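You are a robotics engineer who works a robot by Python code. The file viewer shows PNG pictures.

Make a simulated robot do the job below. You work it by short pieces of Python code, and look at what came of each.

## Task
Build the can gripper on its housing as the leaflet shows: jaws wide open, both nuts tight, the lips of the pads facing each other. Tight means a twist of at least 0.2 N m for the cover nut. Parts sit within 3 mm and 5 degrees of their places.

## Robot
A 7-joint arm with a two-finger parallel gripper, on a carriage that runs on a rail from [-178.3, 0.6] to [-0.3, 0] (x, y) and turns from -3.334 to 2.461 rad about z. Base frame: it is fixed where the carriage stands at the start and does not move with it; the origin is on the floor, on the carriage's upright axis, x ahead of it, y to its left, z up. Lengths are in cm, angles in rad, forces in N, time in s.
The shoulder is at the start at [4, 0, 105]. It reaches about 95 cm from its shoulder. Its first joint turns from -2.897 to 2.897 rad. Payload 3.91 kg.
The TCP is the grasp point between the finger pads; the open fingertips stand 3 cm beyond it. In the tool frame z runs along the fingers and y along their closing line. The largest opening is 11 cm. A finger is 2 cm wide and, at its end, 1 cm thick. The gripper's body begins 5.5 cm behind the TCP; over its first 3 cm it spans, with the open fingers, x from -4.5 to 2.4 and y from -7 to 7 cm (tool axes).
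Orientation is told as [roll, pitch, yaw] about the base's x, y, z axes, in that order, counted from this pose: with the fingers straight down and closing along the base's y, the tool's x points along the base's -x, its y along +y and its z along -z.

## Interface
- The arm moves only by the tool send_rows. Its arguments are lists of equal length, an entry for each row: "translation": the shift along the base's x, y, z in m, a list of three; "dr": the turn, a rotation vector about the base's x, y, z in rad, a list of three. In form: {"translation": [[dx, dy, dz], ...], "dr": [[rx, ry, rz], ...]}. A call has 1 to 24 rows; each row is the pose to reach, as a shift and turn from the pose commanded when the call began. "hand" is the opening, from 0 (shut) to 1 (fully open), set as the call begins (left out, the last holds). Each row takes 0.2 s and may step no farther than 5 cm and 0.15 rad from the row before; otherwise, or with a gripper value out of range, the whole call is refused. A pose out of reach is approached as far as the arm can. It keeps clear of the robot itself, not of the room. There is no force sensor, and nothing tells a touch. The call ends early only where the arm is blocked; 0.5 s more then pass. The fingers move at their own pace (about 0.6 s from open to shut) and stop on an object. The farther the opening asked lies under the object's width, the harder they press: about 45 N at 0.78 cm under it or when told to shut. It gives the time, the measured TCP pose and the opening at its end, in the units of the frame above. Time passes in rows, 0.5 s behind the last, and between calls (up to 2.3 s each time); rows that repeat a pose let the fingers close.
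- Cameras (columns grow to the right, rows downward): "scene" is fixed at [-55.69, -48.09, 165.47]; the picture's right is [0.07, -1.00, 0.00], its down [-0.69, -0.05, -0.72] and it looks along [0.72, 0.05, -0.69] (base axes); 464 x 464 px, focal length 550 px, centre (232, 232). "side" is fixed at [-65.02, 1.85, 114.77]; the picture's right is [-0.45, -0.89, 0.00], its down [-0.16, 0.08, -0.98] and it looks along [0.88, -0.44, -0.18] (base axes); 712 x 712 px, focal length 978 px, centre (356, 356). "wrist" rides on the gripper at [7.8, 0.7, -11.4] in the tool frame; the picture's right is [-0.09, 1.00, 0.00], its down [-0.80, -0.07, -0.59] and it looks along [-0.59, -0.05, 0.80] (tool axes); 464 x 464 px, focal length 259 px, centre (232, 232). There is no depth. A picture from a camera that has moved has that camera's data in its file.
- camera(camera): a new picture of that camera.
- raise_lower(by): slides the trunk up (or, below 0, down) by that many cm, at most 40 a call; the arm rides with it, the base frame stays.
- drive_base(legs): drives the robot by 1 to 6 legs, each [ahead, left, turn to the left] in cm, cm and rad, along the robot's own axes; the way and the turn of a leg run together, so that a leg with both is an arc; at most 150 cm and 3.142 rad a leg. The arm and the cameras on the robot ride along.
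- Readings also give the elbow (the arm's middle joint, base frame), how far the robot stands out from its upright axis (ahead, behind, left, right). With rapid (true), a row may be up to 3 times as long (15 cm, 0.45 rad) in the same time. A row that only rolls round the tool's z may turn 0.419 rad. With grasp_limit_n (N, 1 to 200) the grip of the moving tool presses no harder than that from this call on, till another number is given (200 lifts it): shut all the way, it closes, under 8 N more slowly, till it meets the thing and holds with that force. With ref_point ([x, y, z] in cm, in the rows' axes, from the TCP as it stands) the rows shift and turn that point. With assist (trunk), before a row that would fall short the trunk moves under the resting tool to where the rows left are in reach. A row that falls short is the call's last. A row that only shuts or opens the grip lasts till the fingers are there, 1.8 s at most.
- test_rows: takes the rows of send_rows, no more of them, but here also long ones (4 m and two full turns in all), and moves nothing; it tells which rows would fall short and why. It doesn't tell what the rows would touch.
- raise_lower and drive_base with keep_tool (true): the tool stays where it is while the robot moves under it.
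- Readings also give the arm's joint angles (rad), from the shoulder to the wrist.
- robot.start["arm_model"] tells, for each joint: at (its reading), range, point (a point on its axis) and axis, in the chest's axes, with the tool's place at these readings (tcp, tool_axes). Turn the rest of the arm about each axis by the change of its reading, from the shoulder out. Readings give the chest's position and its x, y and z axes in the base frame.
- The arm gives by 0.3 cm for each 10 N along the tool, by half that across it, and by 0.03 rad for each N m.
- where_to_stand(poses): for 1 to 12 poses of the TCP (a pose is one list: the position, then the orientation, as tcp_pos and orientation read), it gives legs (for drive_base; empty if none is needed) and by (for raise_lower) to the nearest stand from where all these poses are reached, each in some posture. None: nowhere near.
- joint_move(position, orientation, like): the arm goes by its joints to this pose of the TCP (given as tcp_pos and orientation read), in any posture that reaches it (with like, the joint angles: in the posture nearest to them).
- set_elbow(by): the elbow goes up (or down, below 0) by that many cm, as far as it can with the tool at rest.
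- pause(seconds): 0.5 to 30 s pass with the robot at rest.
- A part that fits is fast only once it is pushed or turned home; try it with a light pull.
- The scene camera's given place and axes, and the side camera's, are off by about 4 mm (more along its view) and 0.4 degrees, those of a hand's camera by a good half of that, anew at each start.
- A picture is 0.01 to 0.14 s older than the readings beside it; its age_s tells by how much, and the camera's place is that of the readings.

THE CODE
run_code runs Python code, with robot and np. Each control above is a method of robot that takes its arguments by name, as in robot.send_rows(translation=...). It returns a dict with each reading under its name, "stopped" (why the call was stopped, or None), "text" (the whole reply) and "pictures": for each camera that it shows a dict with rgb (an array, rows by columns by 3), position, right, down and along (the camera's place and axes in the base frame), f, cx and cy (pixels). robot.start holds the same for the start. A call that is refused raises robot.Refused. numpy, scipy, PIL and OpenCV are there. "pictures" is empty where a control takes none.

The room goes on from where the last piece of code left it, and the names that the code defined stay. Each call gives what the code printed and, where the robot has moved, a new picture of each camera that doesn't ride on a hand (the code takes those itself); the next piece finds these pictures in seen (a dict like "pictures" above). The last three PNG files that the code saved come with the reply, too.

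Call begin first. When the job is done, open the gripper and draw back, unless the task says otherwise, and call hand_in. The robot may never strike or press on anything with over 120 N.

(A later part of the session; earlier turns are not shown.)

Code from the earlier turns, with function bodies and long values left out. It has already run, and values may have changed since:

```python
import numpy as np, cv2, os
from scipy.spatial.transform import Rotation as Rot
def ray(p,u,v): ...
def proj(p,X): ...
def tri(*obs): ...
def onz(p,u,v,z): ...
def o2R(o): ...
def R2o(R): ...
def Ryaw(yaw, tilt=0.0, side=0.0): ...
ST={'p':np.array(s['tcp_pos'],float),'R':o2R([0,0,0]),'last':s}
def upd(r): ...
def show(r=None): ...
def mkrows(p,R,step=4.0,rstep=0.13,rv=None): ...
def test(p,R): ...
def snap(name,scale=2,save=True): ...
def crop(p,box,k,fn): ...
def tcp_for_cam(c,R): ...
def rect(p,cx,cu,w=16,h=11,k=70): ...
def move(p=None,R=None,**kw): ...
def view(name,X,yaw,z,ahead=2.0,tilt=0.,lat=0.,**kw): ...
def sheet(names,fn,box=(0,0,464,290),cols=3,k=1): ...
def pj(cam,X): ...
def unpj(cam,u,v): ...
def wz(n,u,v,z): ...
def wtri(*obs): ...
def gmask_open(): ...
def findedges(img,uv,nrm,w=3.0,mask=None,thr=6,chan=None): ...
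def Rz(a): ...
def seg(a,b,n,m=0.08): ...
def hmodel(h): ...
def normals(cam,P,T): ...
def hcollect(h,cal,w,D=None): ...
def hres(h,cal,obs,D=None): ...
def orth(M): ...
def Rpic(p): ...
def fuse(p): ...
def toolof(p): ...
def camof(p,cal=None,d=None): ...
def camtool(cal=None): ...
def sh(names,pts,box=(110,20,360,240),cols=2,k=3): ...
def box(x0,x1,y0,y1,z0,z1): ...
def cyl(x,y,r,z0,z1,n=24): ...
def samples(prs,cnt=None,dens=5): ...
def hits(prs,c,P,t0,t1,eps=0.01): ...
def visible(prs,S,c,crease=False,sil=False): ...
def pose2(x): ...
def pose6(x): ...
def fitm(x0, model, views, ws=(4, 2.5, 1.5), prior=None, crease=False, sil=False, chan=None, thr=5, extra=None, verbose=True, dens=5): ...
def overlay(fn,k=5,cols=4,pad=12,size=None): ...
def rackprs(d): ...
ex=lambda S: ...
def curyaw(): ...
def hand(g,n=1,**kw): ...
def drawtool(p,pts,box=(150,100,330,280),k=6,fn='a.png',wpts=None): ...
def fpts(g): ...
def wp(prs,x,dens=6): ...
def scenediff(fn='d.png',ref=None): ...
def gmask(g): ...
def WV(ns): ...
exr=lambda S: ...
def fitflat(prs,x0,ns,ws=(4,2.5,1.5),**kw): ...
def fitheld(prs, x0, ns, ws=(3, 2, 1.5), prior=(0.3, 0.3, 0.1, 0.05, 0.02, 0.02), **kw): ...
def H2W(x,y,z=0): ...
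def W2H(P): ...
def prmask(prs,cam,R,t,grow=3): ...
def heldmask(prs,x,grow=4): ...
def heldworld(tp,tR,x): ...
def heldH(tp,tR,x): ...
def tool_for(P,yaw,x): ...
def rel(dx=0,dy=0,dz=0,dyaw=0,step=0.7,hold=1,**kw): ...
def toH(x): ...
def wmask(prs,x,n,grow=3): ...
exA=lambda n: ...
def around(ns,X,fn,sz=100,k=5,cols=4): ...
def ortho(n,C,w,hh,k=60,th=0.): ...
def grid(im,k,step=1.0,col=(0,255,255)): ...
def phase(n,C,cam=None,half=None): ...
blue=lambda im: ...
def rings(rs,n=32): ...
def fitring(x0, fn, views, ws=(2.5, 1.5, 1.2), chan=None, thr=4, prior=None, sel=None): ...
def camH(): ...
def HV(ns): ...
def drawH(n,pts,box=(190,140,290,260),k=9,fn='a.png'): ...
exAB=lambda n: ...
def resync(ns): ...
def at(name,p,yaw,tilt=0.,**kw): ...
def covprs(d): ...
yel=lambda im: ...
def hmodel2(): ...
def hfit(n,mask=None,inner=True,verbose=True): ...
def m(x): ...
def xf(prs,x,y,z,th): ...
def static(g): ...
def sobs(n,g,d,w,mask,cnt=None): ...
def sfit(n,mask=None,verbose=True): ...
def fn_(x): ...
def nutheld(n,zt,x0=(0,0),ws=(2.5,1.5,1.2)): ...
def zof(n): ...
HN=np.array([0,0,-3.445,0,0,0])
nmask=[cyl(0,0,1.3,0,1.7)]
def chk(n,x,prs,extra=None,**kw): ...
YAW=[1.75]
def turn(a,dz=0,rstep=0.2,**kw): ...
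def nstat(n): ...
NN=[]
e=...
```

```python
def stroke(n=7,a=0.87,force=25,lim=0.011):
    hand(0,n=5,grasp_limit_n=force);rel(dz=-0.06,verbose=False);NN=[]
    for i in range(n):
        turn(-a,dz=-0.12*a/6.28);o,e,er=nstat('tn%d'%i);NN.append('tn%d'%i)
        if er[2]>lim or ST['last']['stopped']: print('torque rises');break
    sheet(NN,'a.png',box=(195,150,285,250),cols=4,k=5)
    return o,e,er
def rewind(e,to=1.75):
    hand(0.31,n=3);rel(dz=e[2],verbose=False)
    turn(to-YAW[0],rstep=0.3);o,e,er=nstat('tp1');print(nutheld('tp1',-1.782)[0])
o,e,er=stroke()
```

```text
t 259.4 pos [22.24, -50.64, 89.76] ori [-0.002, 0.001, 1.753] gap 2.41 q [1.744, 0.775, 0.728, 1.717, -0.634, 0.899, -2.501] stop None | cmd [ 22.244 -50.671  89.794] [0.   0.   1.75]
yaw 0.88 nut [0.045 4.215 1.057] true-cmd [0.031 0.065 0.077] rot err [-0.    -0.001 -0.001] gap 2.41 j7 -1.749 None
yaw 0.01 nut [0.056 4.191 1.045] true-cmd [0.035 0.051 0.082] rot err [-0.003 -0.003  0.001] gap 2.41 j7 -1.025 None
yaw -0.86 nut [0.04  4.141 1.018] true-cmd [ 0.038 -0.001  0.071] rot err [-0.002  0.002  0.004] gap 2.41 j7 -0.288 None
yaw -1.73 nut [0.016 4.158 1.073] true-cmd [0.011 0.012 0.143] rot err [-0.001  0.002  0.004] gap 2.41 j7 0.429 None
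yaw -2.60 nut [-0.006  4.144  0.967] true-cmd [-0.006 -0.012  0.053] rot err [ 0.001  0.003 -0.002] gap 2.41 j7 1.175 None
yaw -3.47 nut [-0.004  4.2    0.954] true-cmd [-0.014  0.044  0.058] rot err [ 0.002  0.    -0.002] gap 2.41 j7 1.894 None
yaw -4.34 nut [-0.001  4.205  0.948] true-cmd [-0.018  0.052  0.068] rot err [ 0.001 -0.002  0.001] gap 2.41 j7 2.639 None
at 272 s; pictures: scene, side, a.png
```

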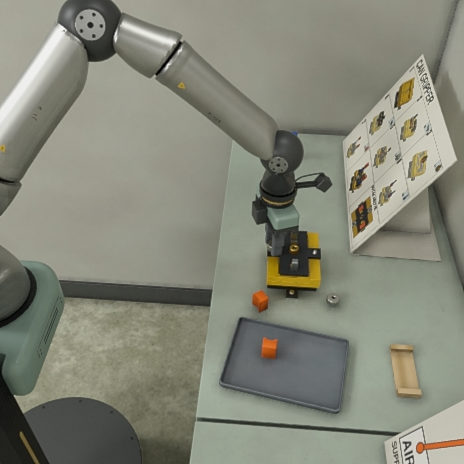

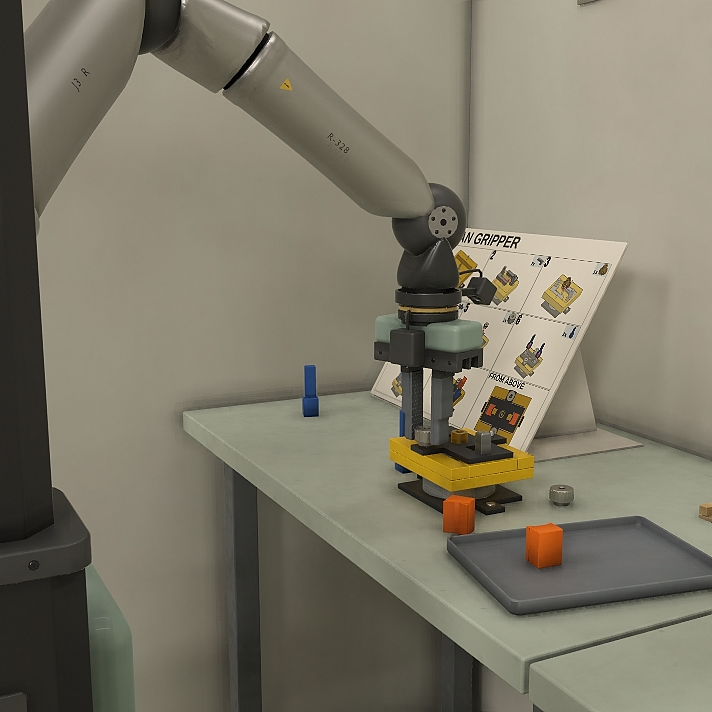

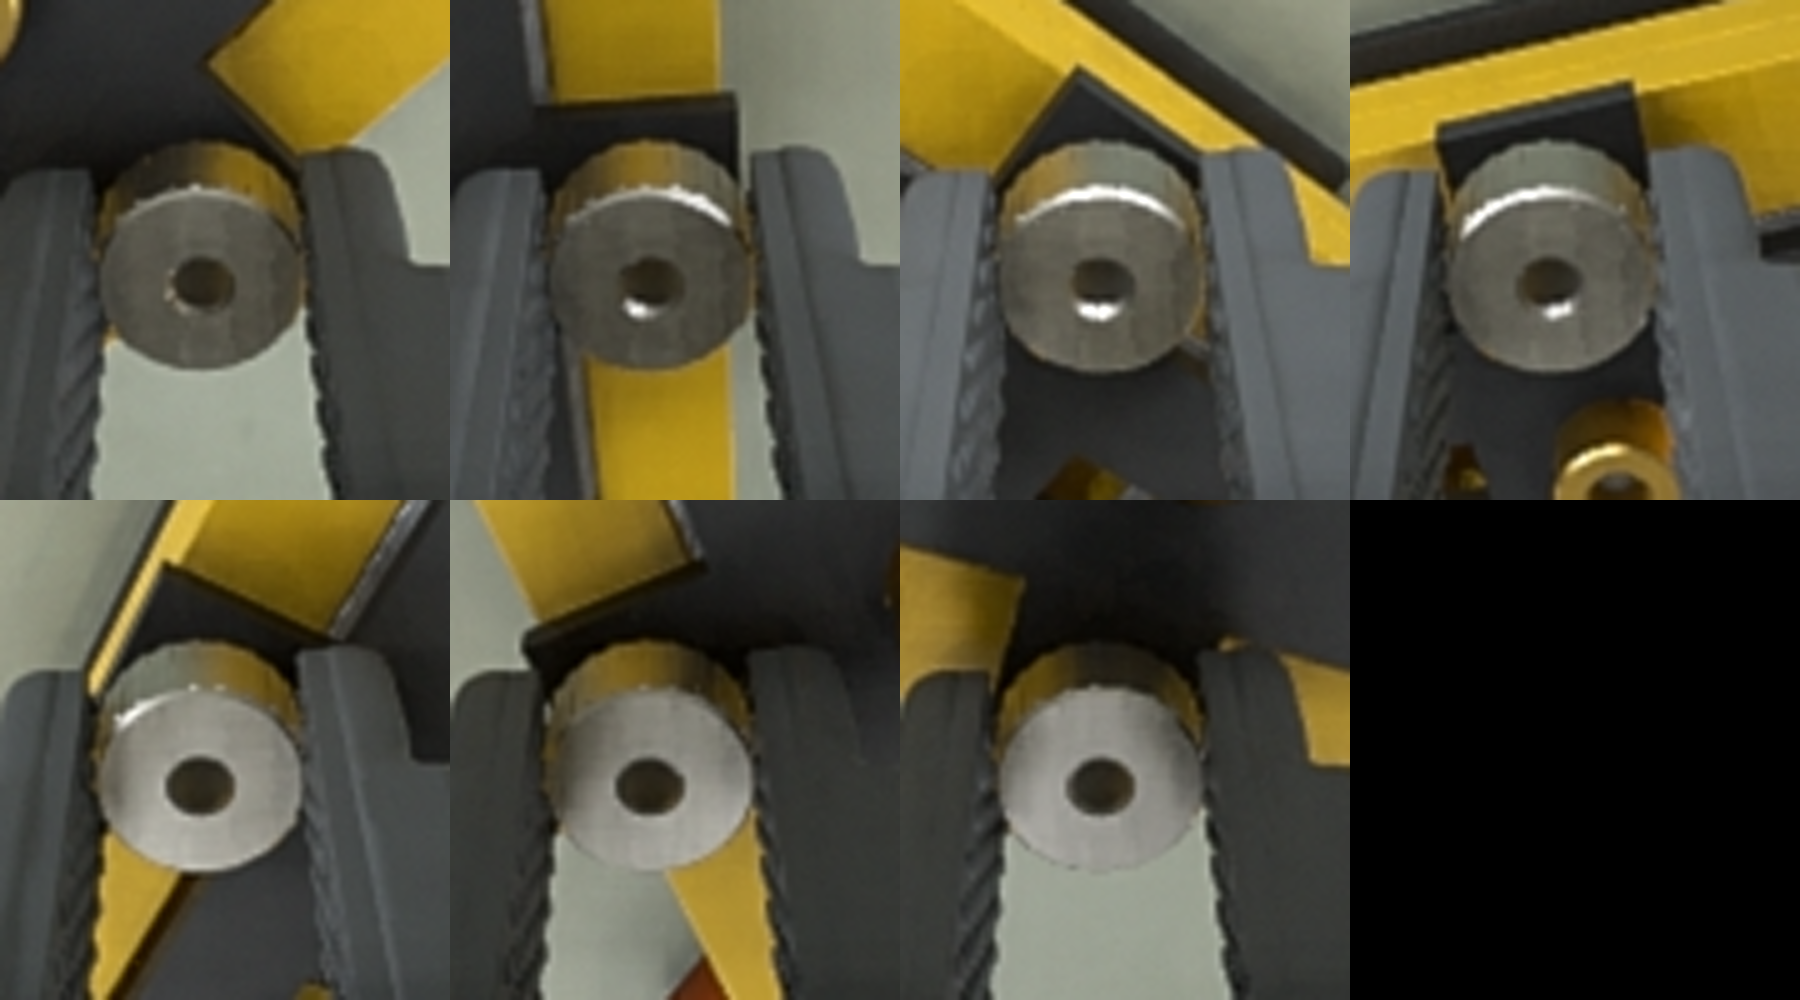

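```python
rewind(e)
o,e,er=stroke()
```

```text
t 273.1 pos [22.11, -50.72, 89.63] ori [-0.002, -0.001, 1.94] gap 3.4 q [0.719, 0.773, -0.714, 1.719, 0.63, 0.894, 2.639] stop None | cmd [ 22.244 -50.671  89.618] [0.    0.    1.943]
yaw 1.75 nut [-0.015  4.217  0.909] true-cmd [-0.013  0.066 -0.039] rot err [ 0.     0.004 -0.   ] gap 3.4 j7 -2.485 None
ring rms [(0.71, 58)]
[ 0.035 -0.013]
t 279.9 pos [22.24, -50.62, 89.65] ori [0.004, 0.001, 1.751] gap 2.39 q [1.744, 0.782, 0.735, 1.717, -0.649, 0.904, -2.485] stop None | cmd [ 22.244 -50.671  89.686] [0.   0.   1.75]
yaw 0.88 nut [0.046 4.23  0.891] true-cmd [0.038 0.071 0.019] rot err [0.003 0.001 0.   ] gap 2.38 j7 -1.754 None
yaw 0.01 nut [0.075 4.197 0.909] true-cmd [0.052 0.031 0.054] rot err [ 0.004 -0.004  0.003] gap 2.38 j7 -1.035 None
yaw -0.86 nut [0.051 4.13  0.869] true-cmd [ 0.041 -0.027  0.03 ] rot err [ 0.002  0.    -0.001] gap 2.37 j7 -0.297 None
yaw -1.73 nut [0.018 4.143 0.936] true-cmd [ 0.    -0.006  0.114] rot err [-0.001 -0.002  0.001] gap 2.37 j7 0.436 None
yaw -2.60 nut [-0.006  4.139  0.814] true-cmd [-0.019 -0.008  0.009] rot err [-0.001 -0.     0.   ] gap 2.37 j7 1.159 None
yaw -3.47 nut [-0.016  4.206  0.797] true-cmd [-0.038  0.061  0.009] rot err [-0.002 -0.003 -0.002] gap 2.37 j7 1.894 None
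yaw -4.34 nut [-0.011  4.223  0.799] true-cmd [-0.028  0.073  0.027] rot err [-0.    -0.002  0.   ] gap 2.37 j7 2.628 None
at 293 s; pictures: scene, side, a.png
```

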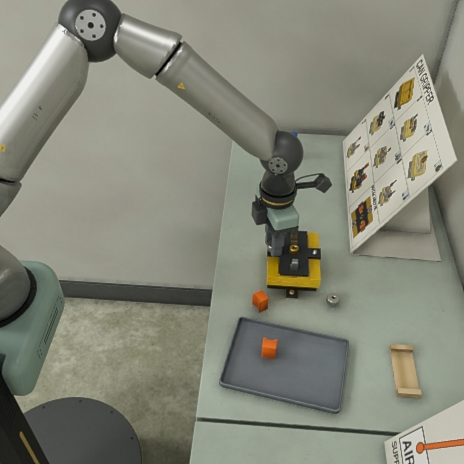

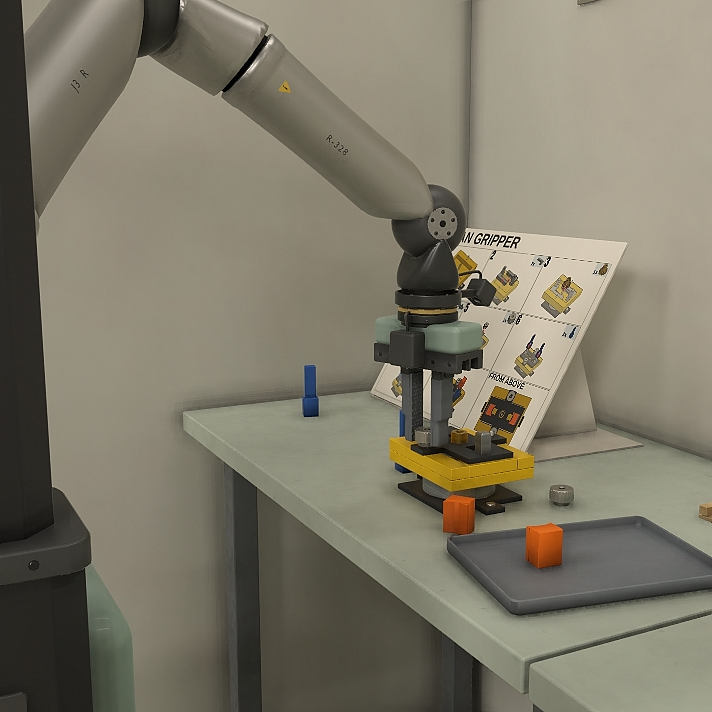

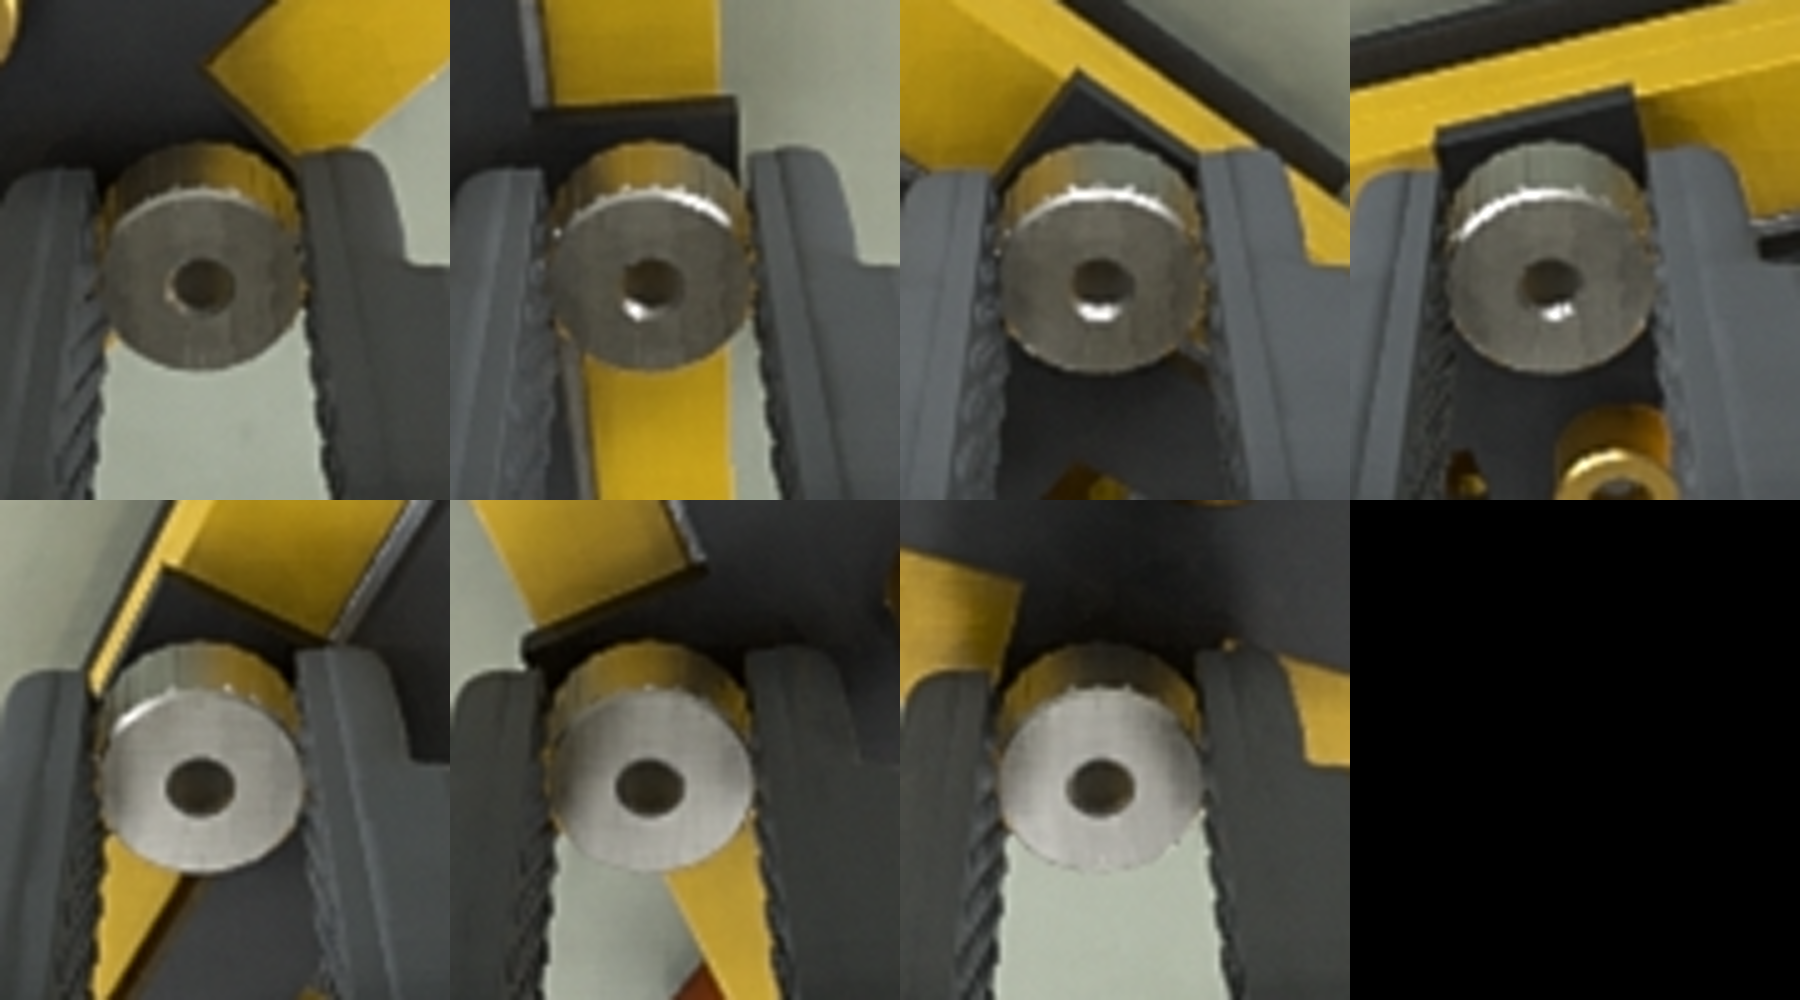

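```python
rewind(e+[0,0,0.04])
o,e,er=stroke(n=14,a=0.435,lim=0.010)
```

```text
t 294.0 pos [22.2, -50.62, 89.5] ori [-0.002, 0.0, 1.942] gap 3.46 q [0.71, 0.78, -0.726, 1.721, 0.644, 0.895, 2.628] stop None | cmd [ 22.244 -50.671  89.51 ] [0.    0.    1.943]
yaw 1.75 nut [0.023 4.237 0.783] true-cmd [ 0.009  0.089 -0.056] rot err [-0.001 -0.001  0.001] gap 3.46 j7 -2.494 None
ring rms [(0.79, 63)]
[0.042 0.001]
t 300.9 pos [22.17, -50.69, 89.45] ori [0.0, 0.001, 1.752] gap 2.37 q [1.742, 0.777, 0.726, 1.719, -0.639, 0.897, -2.494] stop None | cmd [ 22.244 -50.671  89.577] [0.   0.   1.75]
yaw 1.31 nut [0.027 4.238 0.761] true-cmd [ 0.014  0.086 -0.01 ] rot err [ 0.    -0.001 -0.003] gap 2.37 j7 -2.121 None
yaw 0.88 nut [0.057 4.235 0.762] true-cmd [ 0.044  0.084 -0.   ] rot err [ 0.    -0.     0.002] gap 2.37 j7 -1.759 None
yaw 0.44 nut [0.066 4.229 0.755] true-cmd [0.046 0.08  0.   ] rot err [-0.001 -0.003  0.003] gap 2.37 j7 -1.382 None
yaw 0.01 nut [0.085 4.193 0.773] true-cmd [0.064 0.04  0.027] rot err [ 0.    -0.003  0.001] gap 2.37 j7 -1.023 None
yaw -0.43 nut [0.087 4.139 0.734] true-cmd [ 0.068 -0.009 -0.003] rot err [-0.001 -0.002 -0.001] gap 2.37 j7 -0.66 None
yaw -0.86 nut [0.059 4.119 0.738] true-cmd [ 0.047 -0.029  0.009] rot err [-0.001 -0.    -0.   ] gap 2.37 j7 -0.302 None
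yaw -1.30 nut [0.026 4.114 0.759] true-cmd [ 0.016 -0.033  0.038] rot err [-0.001  0.001  0.003] gap 2.37 j7 0.075 None
yaw -1.73 nut [0.018 4.129 0.792] true-cmd [ 0.012 -0.015  0.079] rot err [-0.002  0.002  0.003] gap 2.37 j7 0.431 None
yaw -2.17 nut [-0.004  4.102  0.693] true-cmd [-0.003 -0.048 -0.011] rot err [-0.     0.004  0.005] gap 2.37 j7 0.789 None
yaw -2.60 nut [-0.018  4.131  0.687] true-cmd [-0.022 -0.019 -0.009] rot err [-0.     0.002  0.001] gap 2.37 j7 1.152 None
yaw -3.04 nut [-0.058  4.158  0.676] true-cmd [-0.056  0.004 -0.011] rot err [ 0.001  0.004 -0.001] gap 2.37 j7 1.532 None
yaw -3.47 nut [-0.035  4.209  0.666] true-cmd [-0.041  0.057 -0.014] rot err [ 0.001  0.001 -0.001] gap 2.37 j7 1.892 None
yaw -3.91 nut [-0.047  4.225  0.681] true-cmd [-0.059  0.072  0.01 ] rot err [ 0.001 -0.     0.007] gap 2.37 j7 2.255 None
yaw -4.34 nut [-0.013  4.233  0.669] true-cmd [-0.021  0.078  0.006] rot err [0.002 0.001 0.001] gap 2.37 j7 2.627 None
at 318 s; pictures: scene, side, a.png
```

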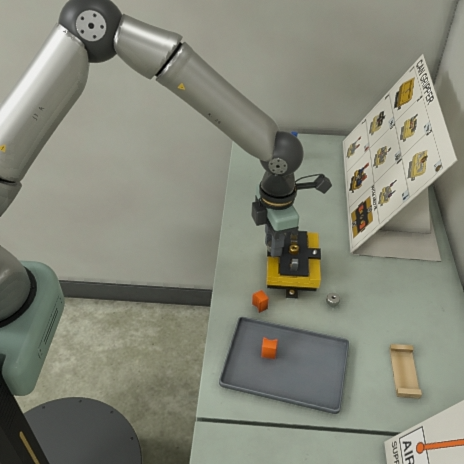

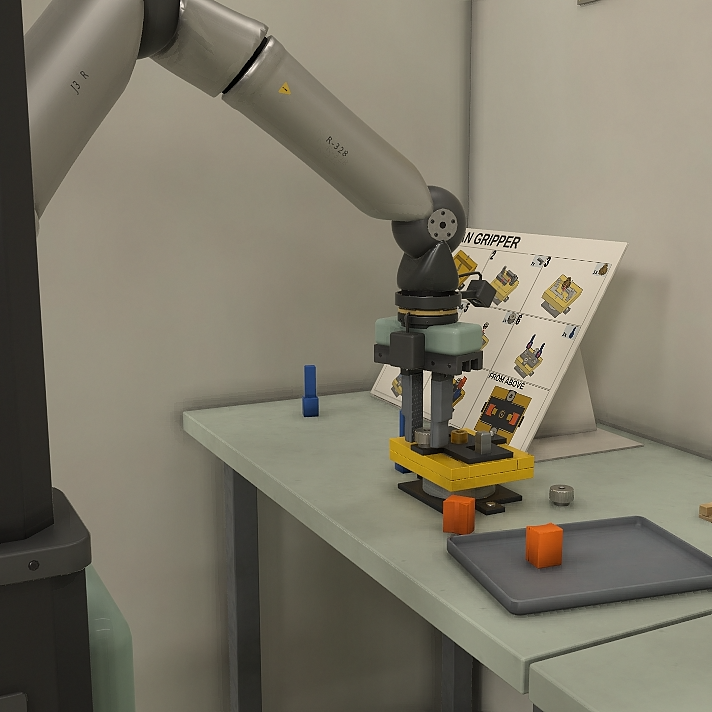

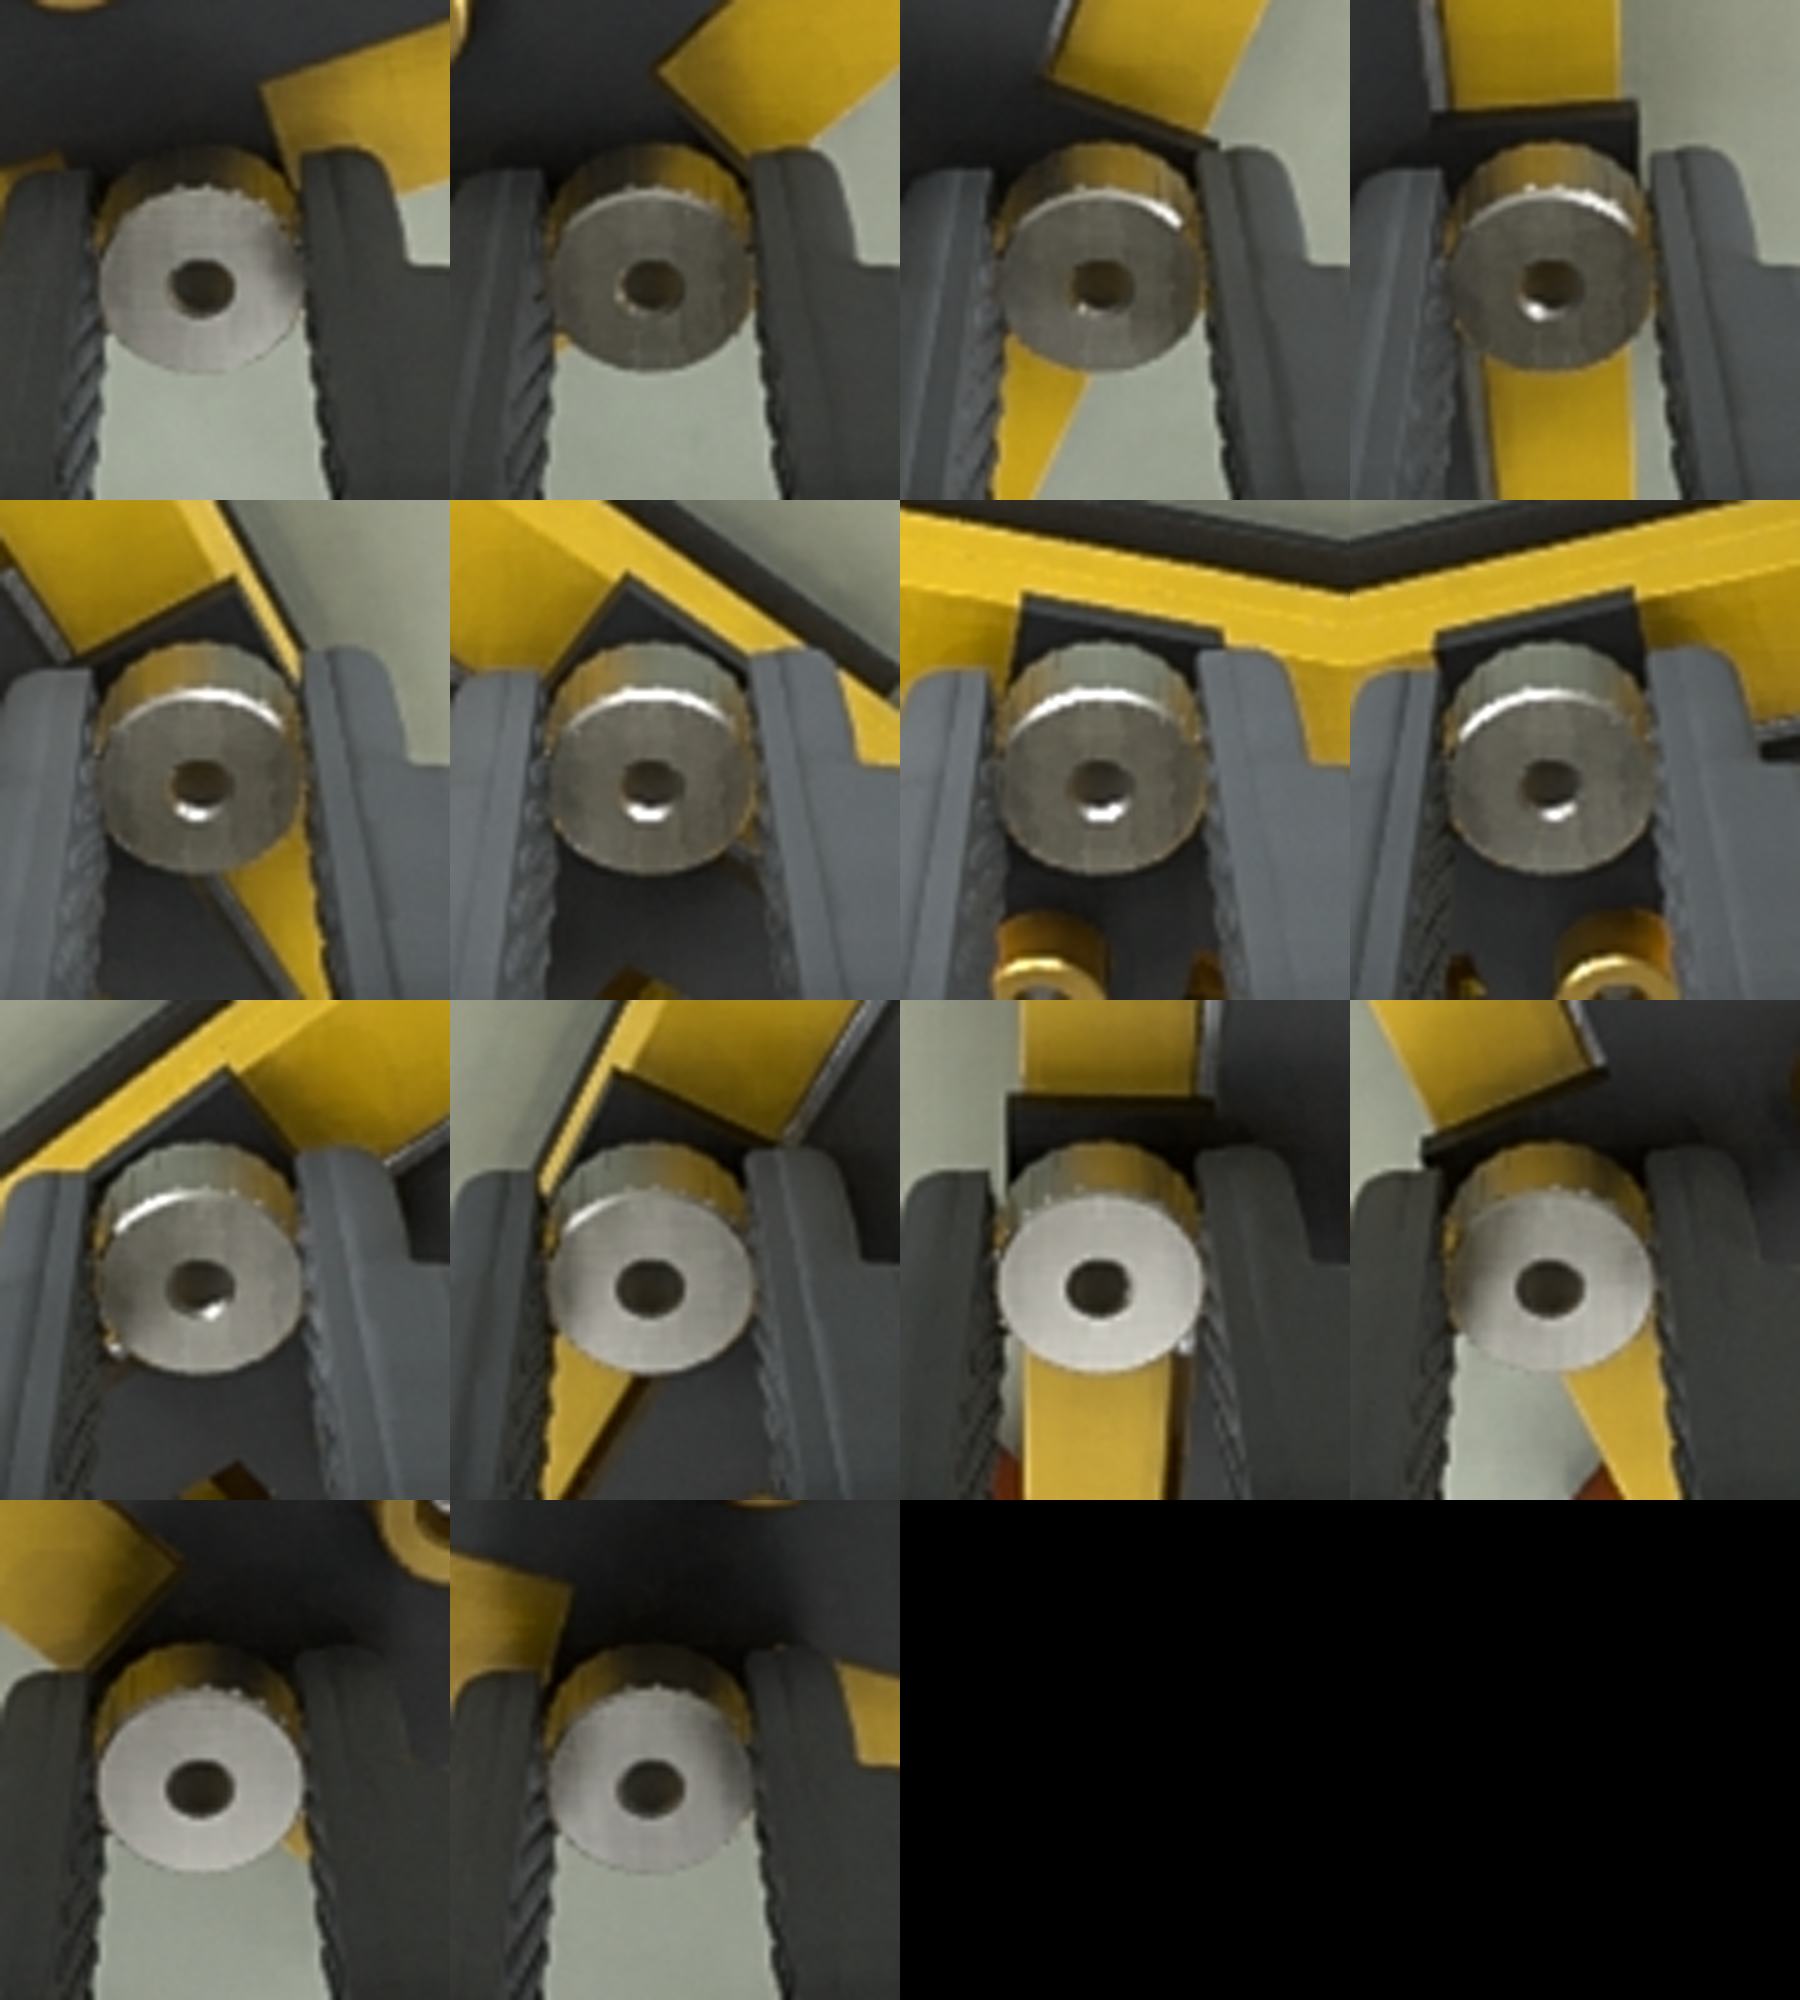

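```python
rewind(e+[0,0,0.13])
o,e,er=stroke(n=14,a=0.435,lim=0.010)
```

```text
t 318.5 pos [22.19, -50.57, 89.21] ori [0.0, -0.003, 1.943] gap 3.38 q [0.709, 0.784, -0.731, 1.719, 0.648, 0.897, 2.627] stop None | cmd [ 22.244 -50.671  89.401] [0.    0.    1.943]
yaw 1.75 nut [-0.003  4.225  0.729] true-cmd [-0.006  0.076 -0.07 ] rot err [-0.001  0.002  0.005] gap 3.38 j7 -2.494 None
ring rms [(0.8, 62)]
[ 0.03  -0.018]
t 325.4 pos [22.27, -50.52, 89.45] ori [0.004, -0.001, 1.749] gap 2.47 q [1.737, 0.778, 0.721, 1.719, -0.641, 0.895, -2.491] stop None | cmd [ 22.244 -50.671  89.536] [0.   0.   1.75]
yaw 1.31 nut [0.023 4.226 0.71 ] true-cmd [ 0.023  0.072 -0.02 ] rot err [0.001 0.003 0.001] gap 2.47 j7 -2.124 None
yaw 0.88 nut [0.051 4.229 0.722] true-cmd [0.044 0.068 0.   ] rot err [0.003 0.001 0.001] gap 2.47 j7 -1.763 None
yaw 0.44 nut [0.036 4.212 0.681] true-cmd [ 0.013  0.06  -0.033] rot err [ 0.001 -0.003  0.007] gap 2.36 j7 -1.393 None
yaw 0.01 nut [0.065 4.193 0.692] true-cmd [ 0.04   0.043 -0.014] rot err [-0.    -0.004  0.007] gap 2.36 j7 -1.033 None
yaw -0.43 nut [0.081 4.145 0.651] true-cmd [ 0.053  0.007 -0.046] rot err [-0.004 -0.005  0.015] gap 2.36 j7 -0.682 None
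torque rises
at 331 s; pictures: scene, side, a.png
```

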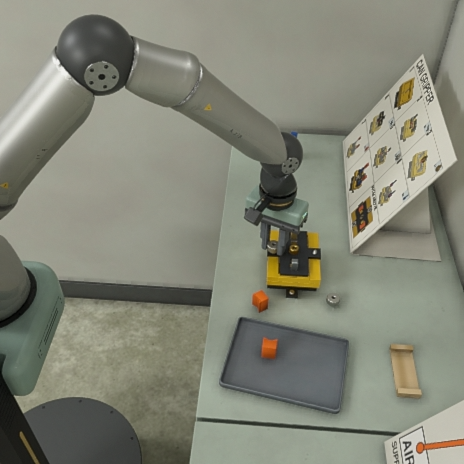

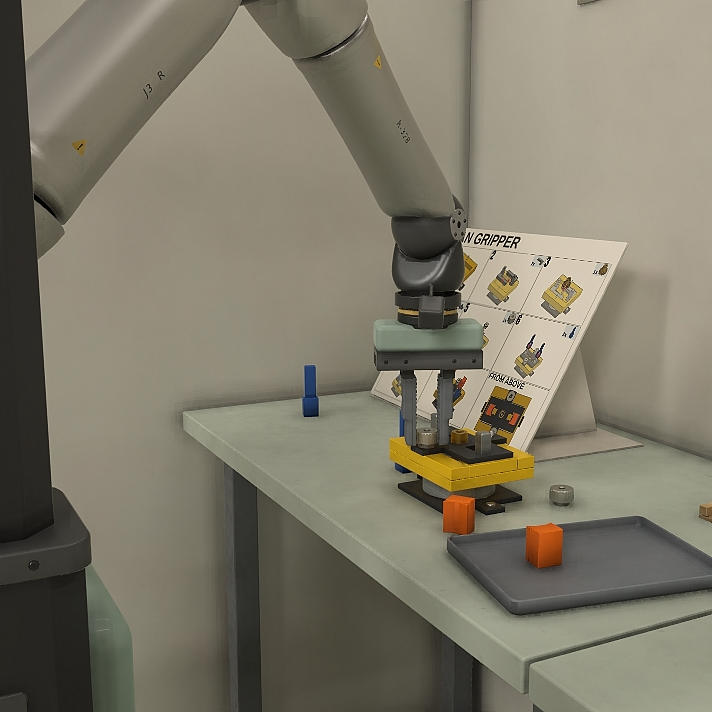

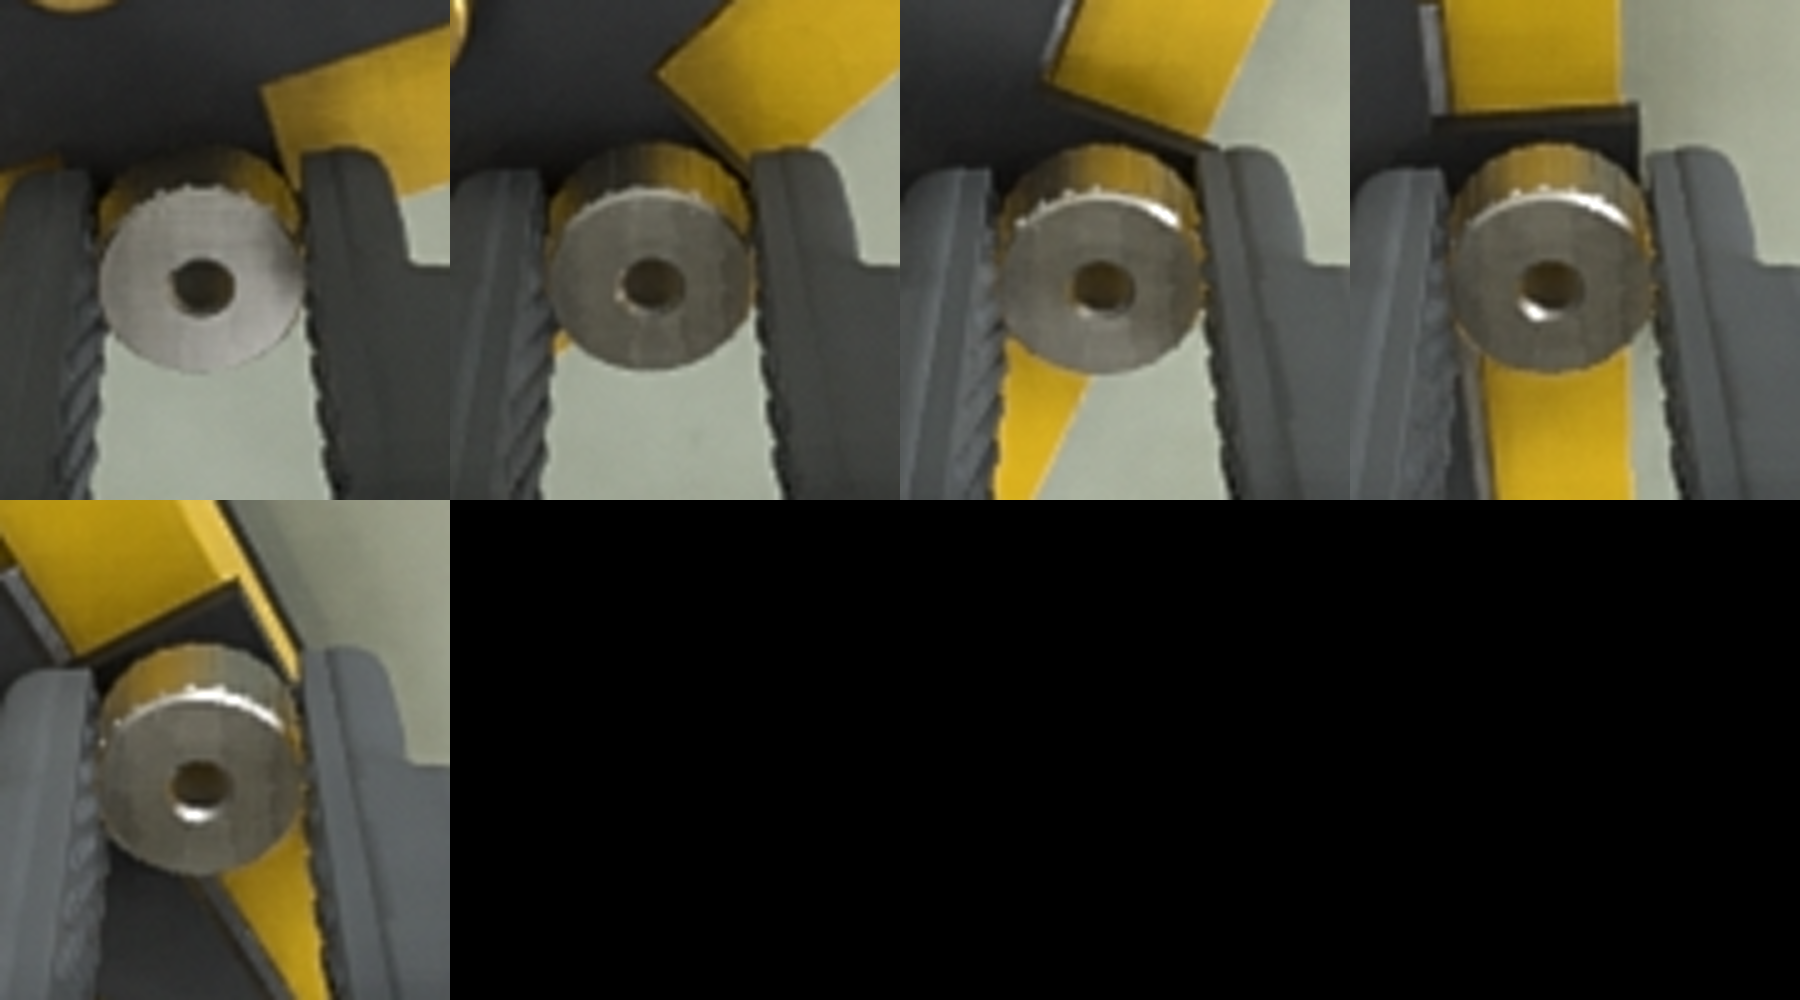

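```python
NN=['tn4']
for i in range(3):
    turn(-0.08);o,e,er=nstat('tt%d'%i);NN.append('tt%d'%i);print(ST['last']['orientation'],R2o(ST['R']))
    if er[2]>0.022: break
sheet(NN,'a.png',box=(205,165,265,235),cols=4,k=8)
```

```text
yaw -0.51 nut [0.079 4.133 0.655] true-cmd [ 0.05  -0.003 -0.042] rot err [-0.004 -0.005  0.01 ] gap 2.36 j7 -0.611 None
[-0.001, -0.006, -0.497] [ 0.     0.    -0.505]
yaw -0.59 nut [0.073 4.136 0.641] true-cmd [ 0.05  -0.014 -0.056] rot err [-0.    -0.003  0.01 ] gap 2.36 j7 -0.546 None
[0.002, -0.002, -0.575] [ 0.     0.    -0.585]
yaw -0.67 nut [0.071 4.132 0.644] true-cmd [ 0.049 -0.014 -0.053] rot err [-0.001 -0.003  0.013] gap 2.36 j7 -0.469 None
[0.0, -0.003, -0.658] [ 0.     0.    -0.665]
at 333 s; pictures: scene, side, a.png
```

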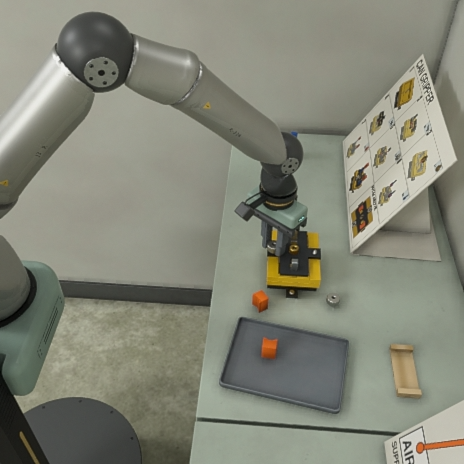

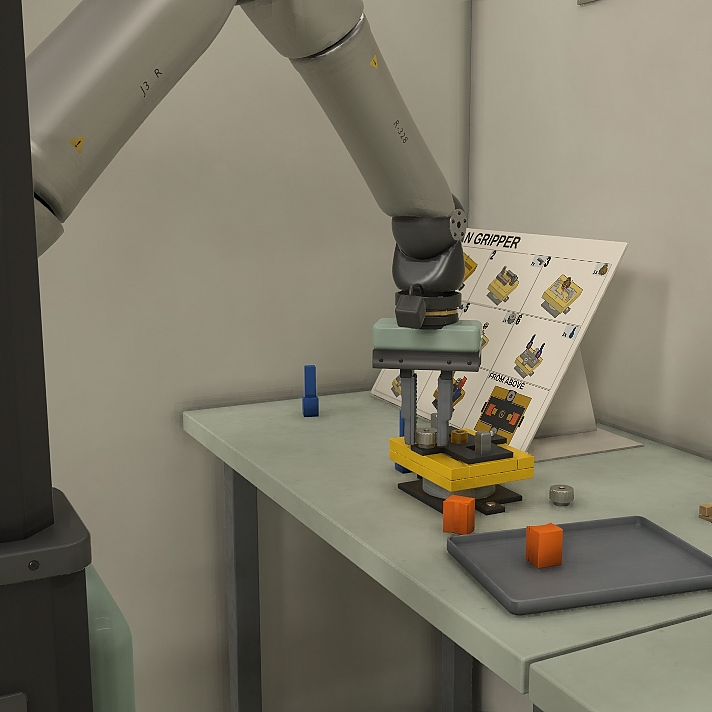

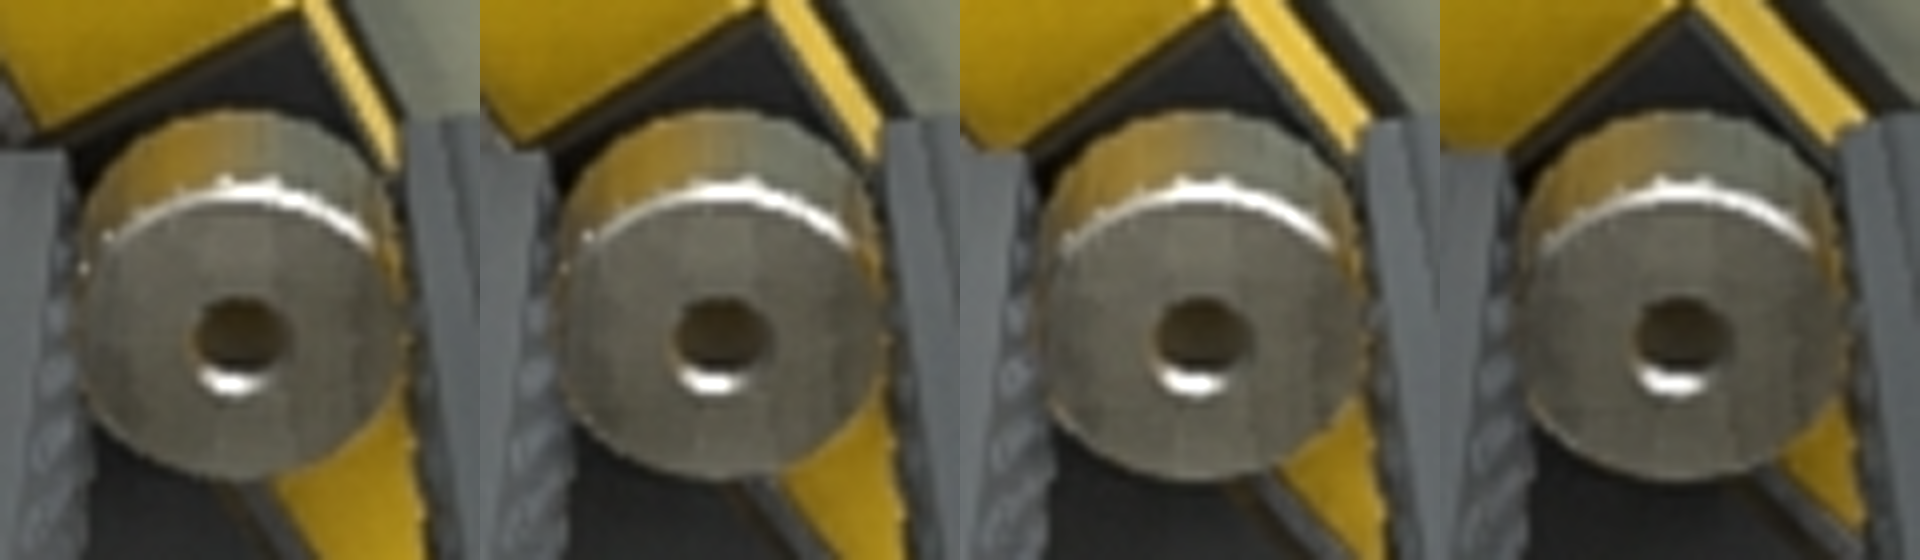

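```python
NN=['tt2']
for i in range(3):
    turn(-0.15);o,e,er=nstat('tu%d'%i);NN.append('tu%d'%i)
    if er[2]>0.017 or ST['last']['finger_gap']>2.42: break
sheet(NN,'a.png',box=(205,165,265,235),cols=4,k=8)
```

```text
yaw -0.82 nut [0.061 4.137 0.669] true-cmd [ 0.037 -0.007 -0.028] rot err [-0.002 -0.004  0.014] gap 2.38 j7 -0.346 None
yaw -0.97 nut [0.044 4.124 0.647] true-cmd [ 0.027 -0.015 -0.05 ] rot err [-0.004 -0.002  0.017] gap 2.38 j7 -0.223 None
yaw -1.11 nut [0.023 4.121 0.645] true-cmd [ 0.004 -0.015 -0.052] rot err [-0.005 -0.002  0.018] gap 2.39 j7 -0.098 None
at 335 s; pictures: scene, side, a.png
```

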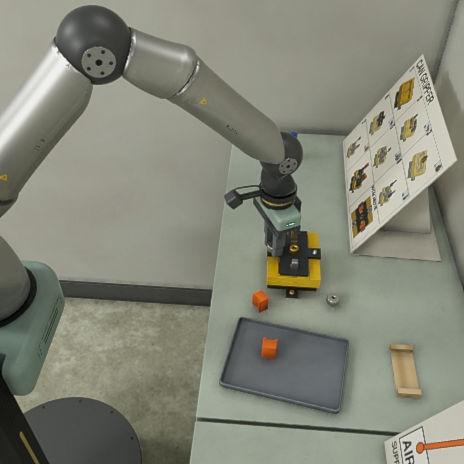

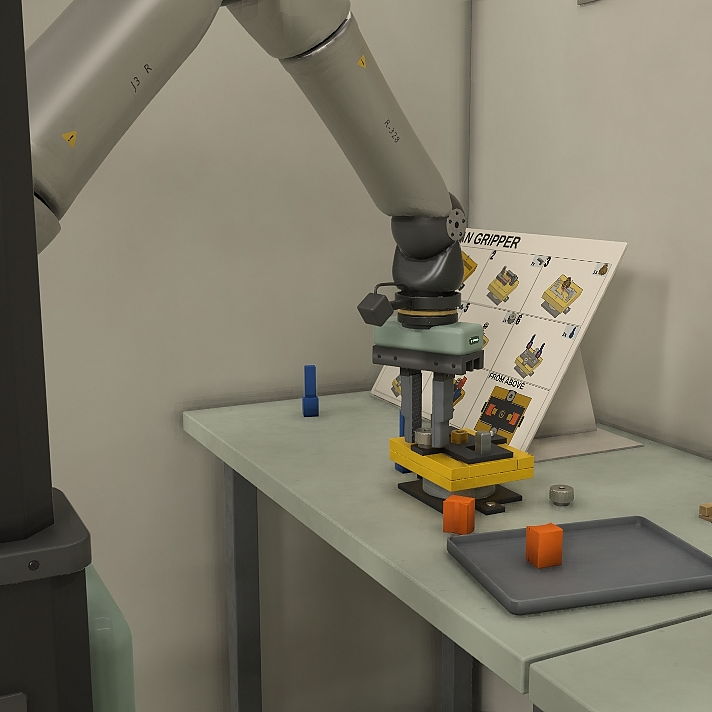

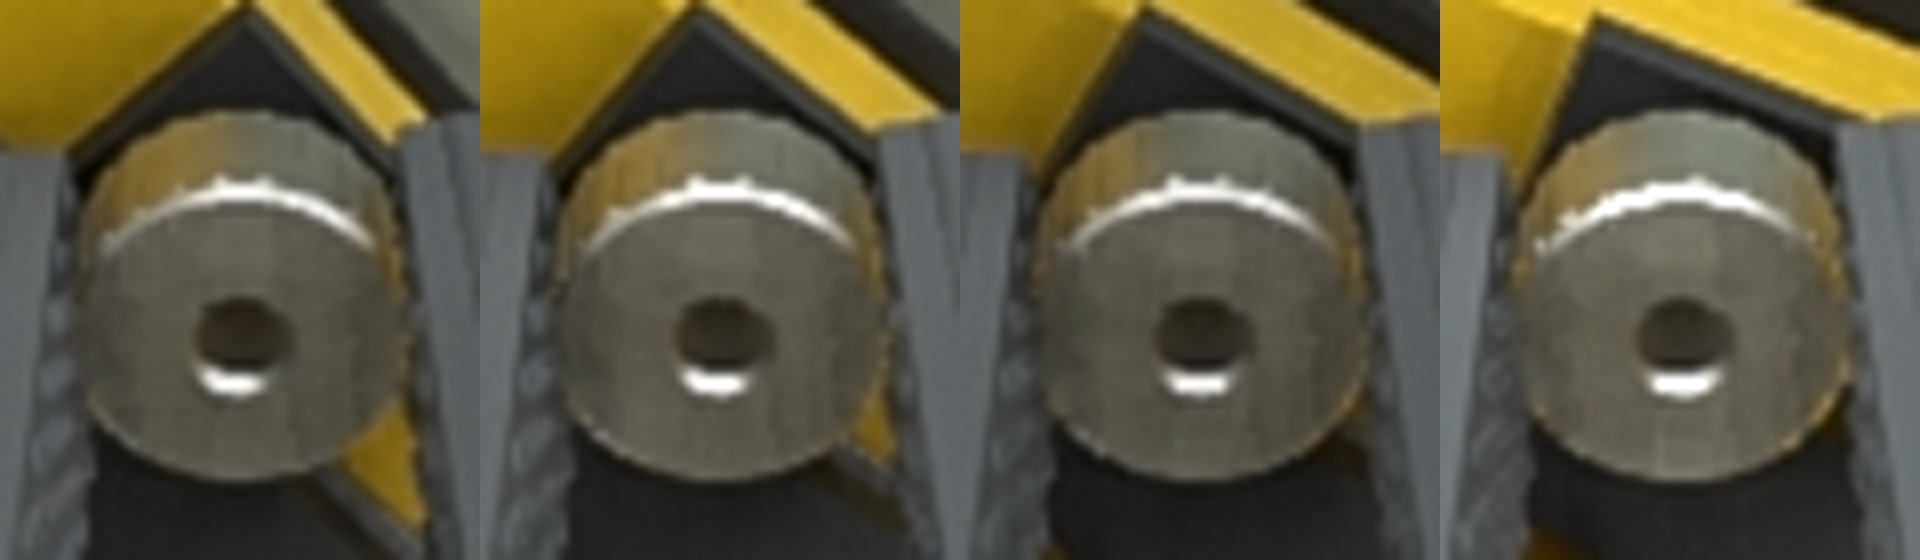

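```python
hand(0.31,n=4);o,e,er=nstat('tr0')
rel(dz=5,step=1.5)
N2=[14.2,-62.9]
move([15,-61,94],Ryaw(-np.pi/2),hand=1.0)
view('n20',N2,-np.pi/2,91,2)
view('n21',N2,-0.2,91,0)
view('n22',N2,1.0,91,0)
view('n23',N2,-0.2,90,1.0,tilt=0.5,rstep=0.1)
AR=around(['n20','n21','n22','n23'],[14.2,-62.9,81],'a.png',sz=80,k=8,cols=2)
```

```text
t 335.6 pos [22.14, -50.6, 89.34] ori [0.0, -0.006, -1.114] gap 3.37 q [1.255, 0.649, 0.038, 1.723, -0.031, 0.766, -0.089] stop None | cmd [ 22.244 -50.671  89.435] [ 0.     0.    -1.115]
yaw -1.11 nut [0.028 4.13  0.673] true-cmd [ 0.008 -0.006 -0.024] rot err [-0.004 -0.003  0.004] gap 3.37 j7 -0.089 None
t 337.1 pos [22.03, -50.73, 94.47] ori [0.002, -0.006, -1.114] gap 3.37 q [1.255, 0.569, 0.035, 1.696, -0.023, 0.871, -0.098] stop None | cmd [ 22.244 -50.671  94.435] [ 0.     0.    -1.115]
t 338.4 pos [14.93, -61.01, 93.99] ori [0.004, 0.003, -1.569] gap 10.96 q [1.354, 0.771, -0.065, 1.339, 0.058, 1.035, 0.136] stop None | cmd [ 15. -61.  94.] [ 0.     0.    -1.571]
t 339.3 pos [14.16, -64.94, 90.88] ori [0.002, 0.003, -1.567] gap 10.96 q [1.382, 0.911, -0.068, 1.159, 0.065, 1.075, 0.112] stop None | cmd [ 14.2 -64.9  91. ] [ 0.     0.    -1.571]
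t 342.0 pos [14.09, -62.88, 90.89] ori [0.001, 0.0, -0.196] gap 10.96 q [1.548, 0.866, 0.239, 1.271, -0.213, 1.03, -1.084] stop None | cmd [ 14.2 -62.9  91. ] [ 0.   0.  -0.2]
t 344.3 pos [14.09, -62.87, 90.84] ori [0.003, 0.003, 0.999] gap 10.96 q [1.681, 0.904, 0.478, 1.271, -0.431, 1.066, -2.152] stop None | cmd [ 14.2 -62.9  91. ] [0. 0. 1.]
t 347.3 pos [15.15, -63.23, 89.87] ori [0.001, -0.501, -0.201] gap 10.96 q [1.871, 0.909, 0.529, 1.41, 0.112, 0.78, -1.426] stop None | cmd [ 15.18  -63.099  90.   ] [ 0.  -0.5 -0.2]
at 347 s; pictures: scene, side, a.png
```

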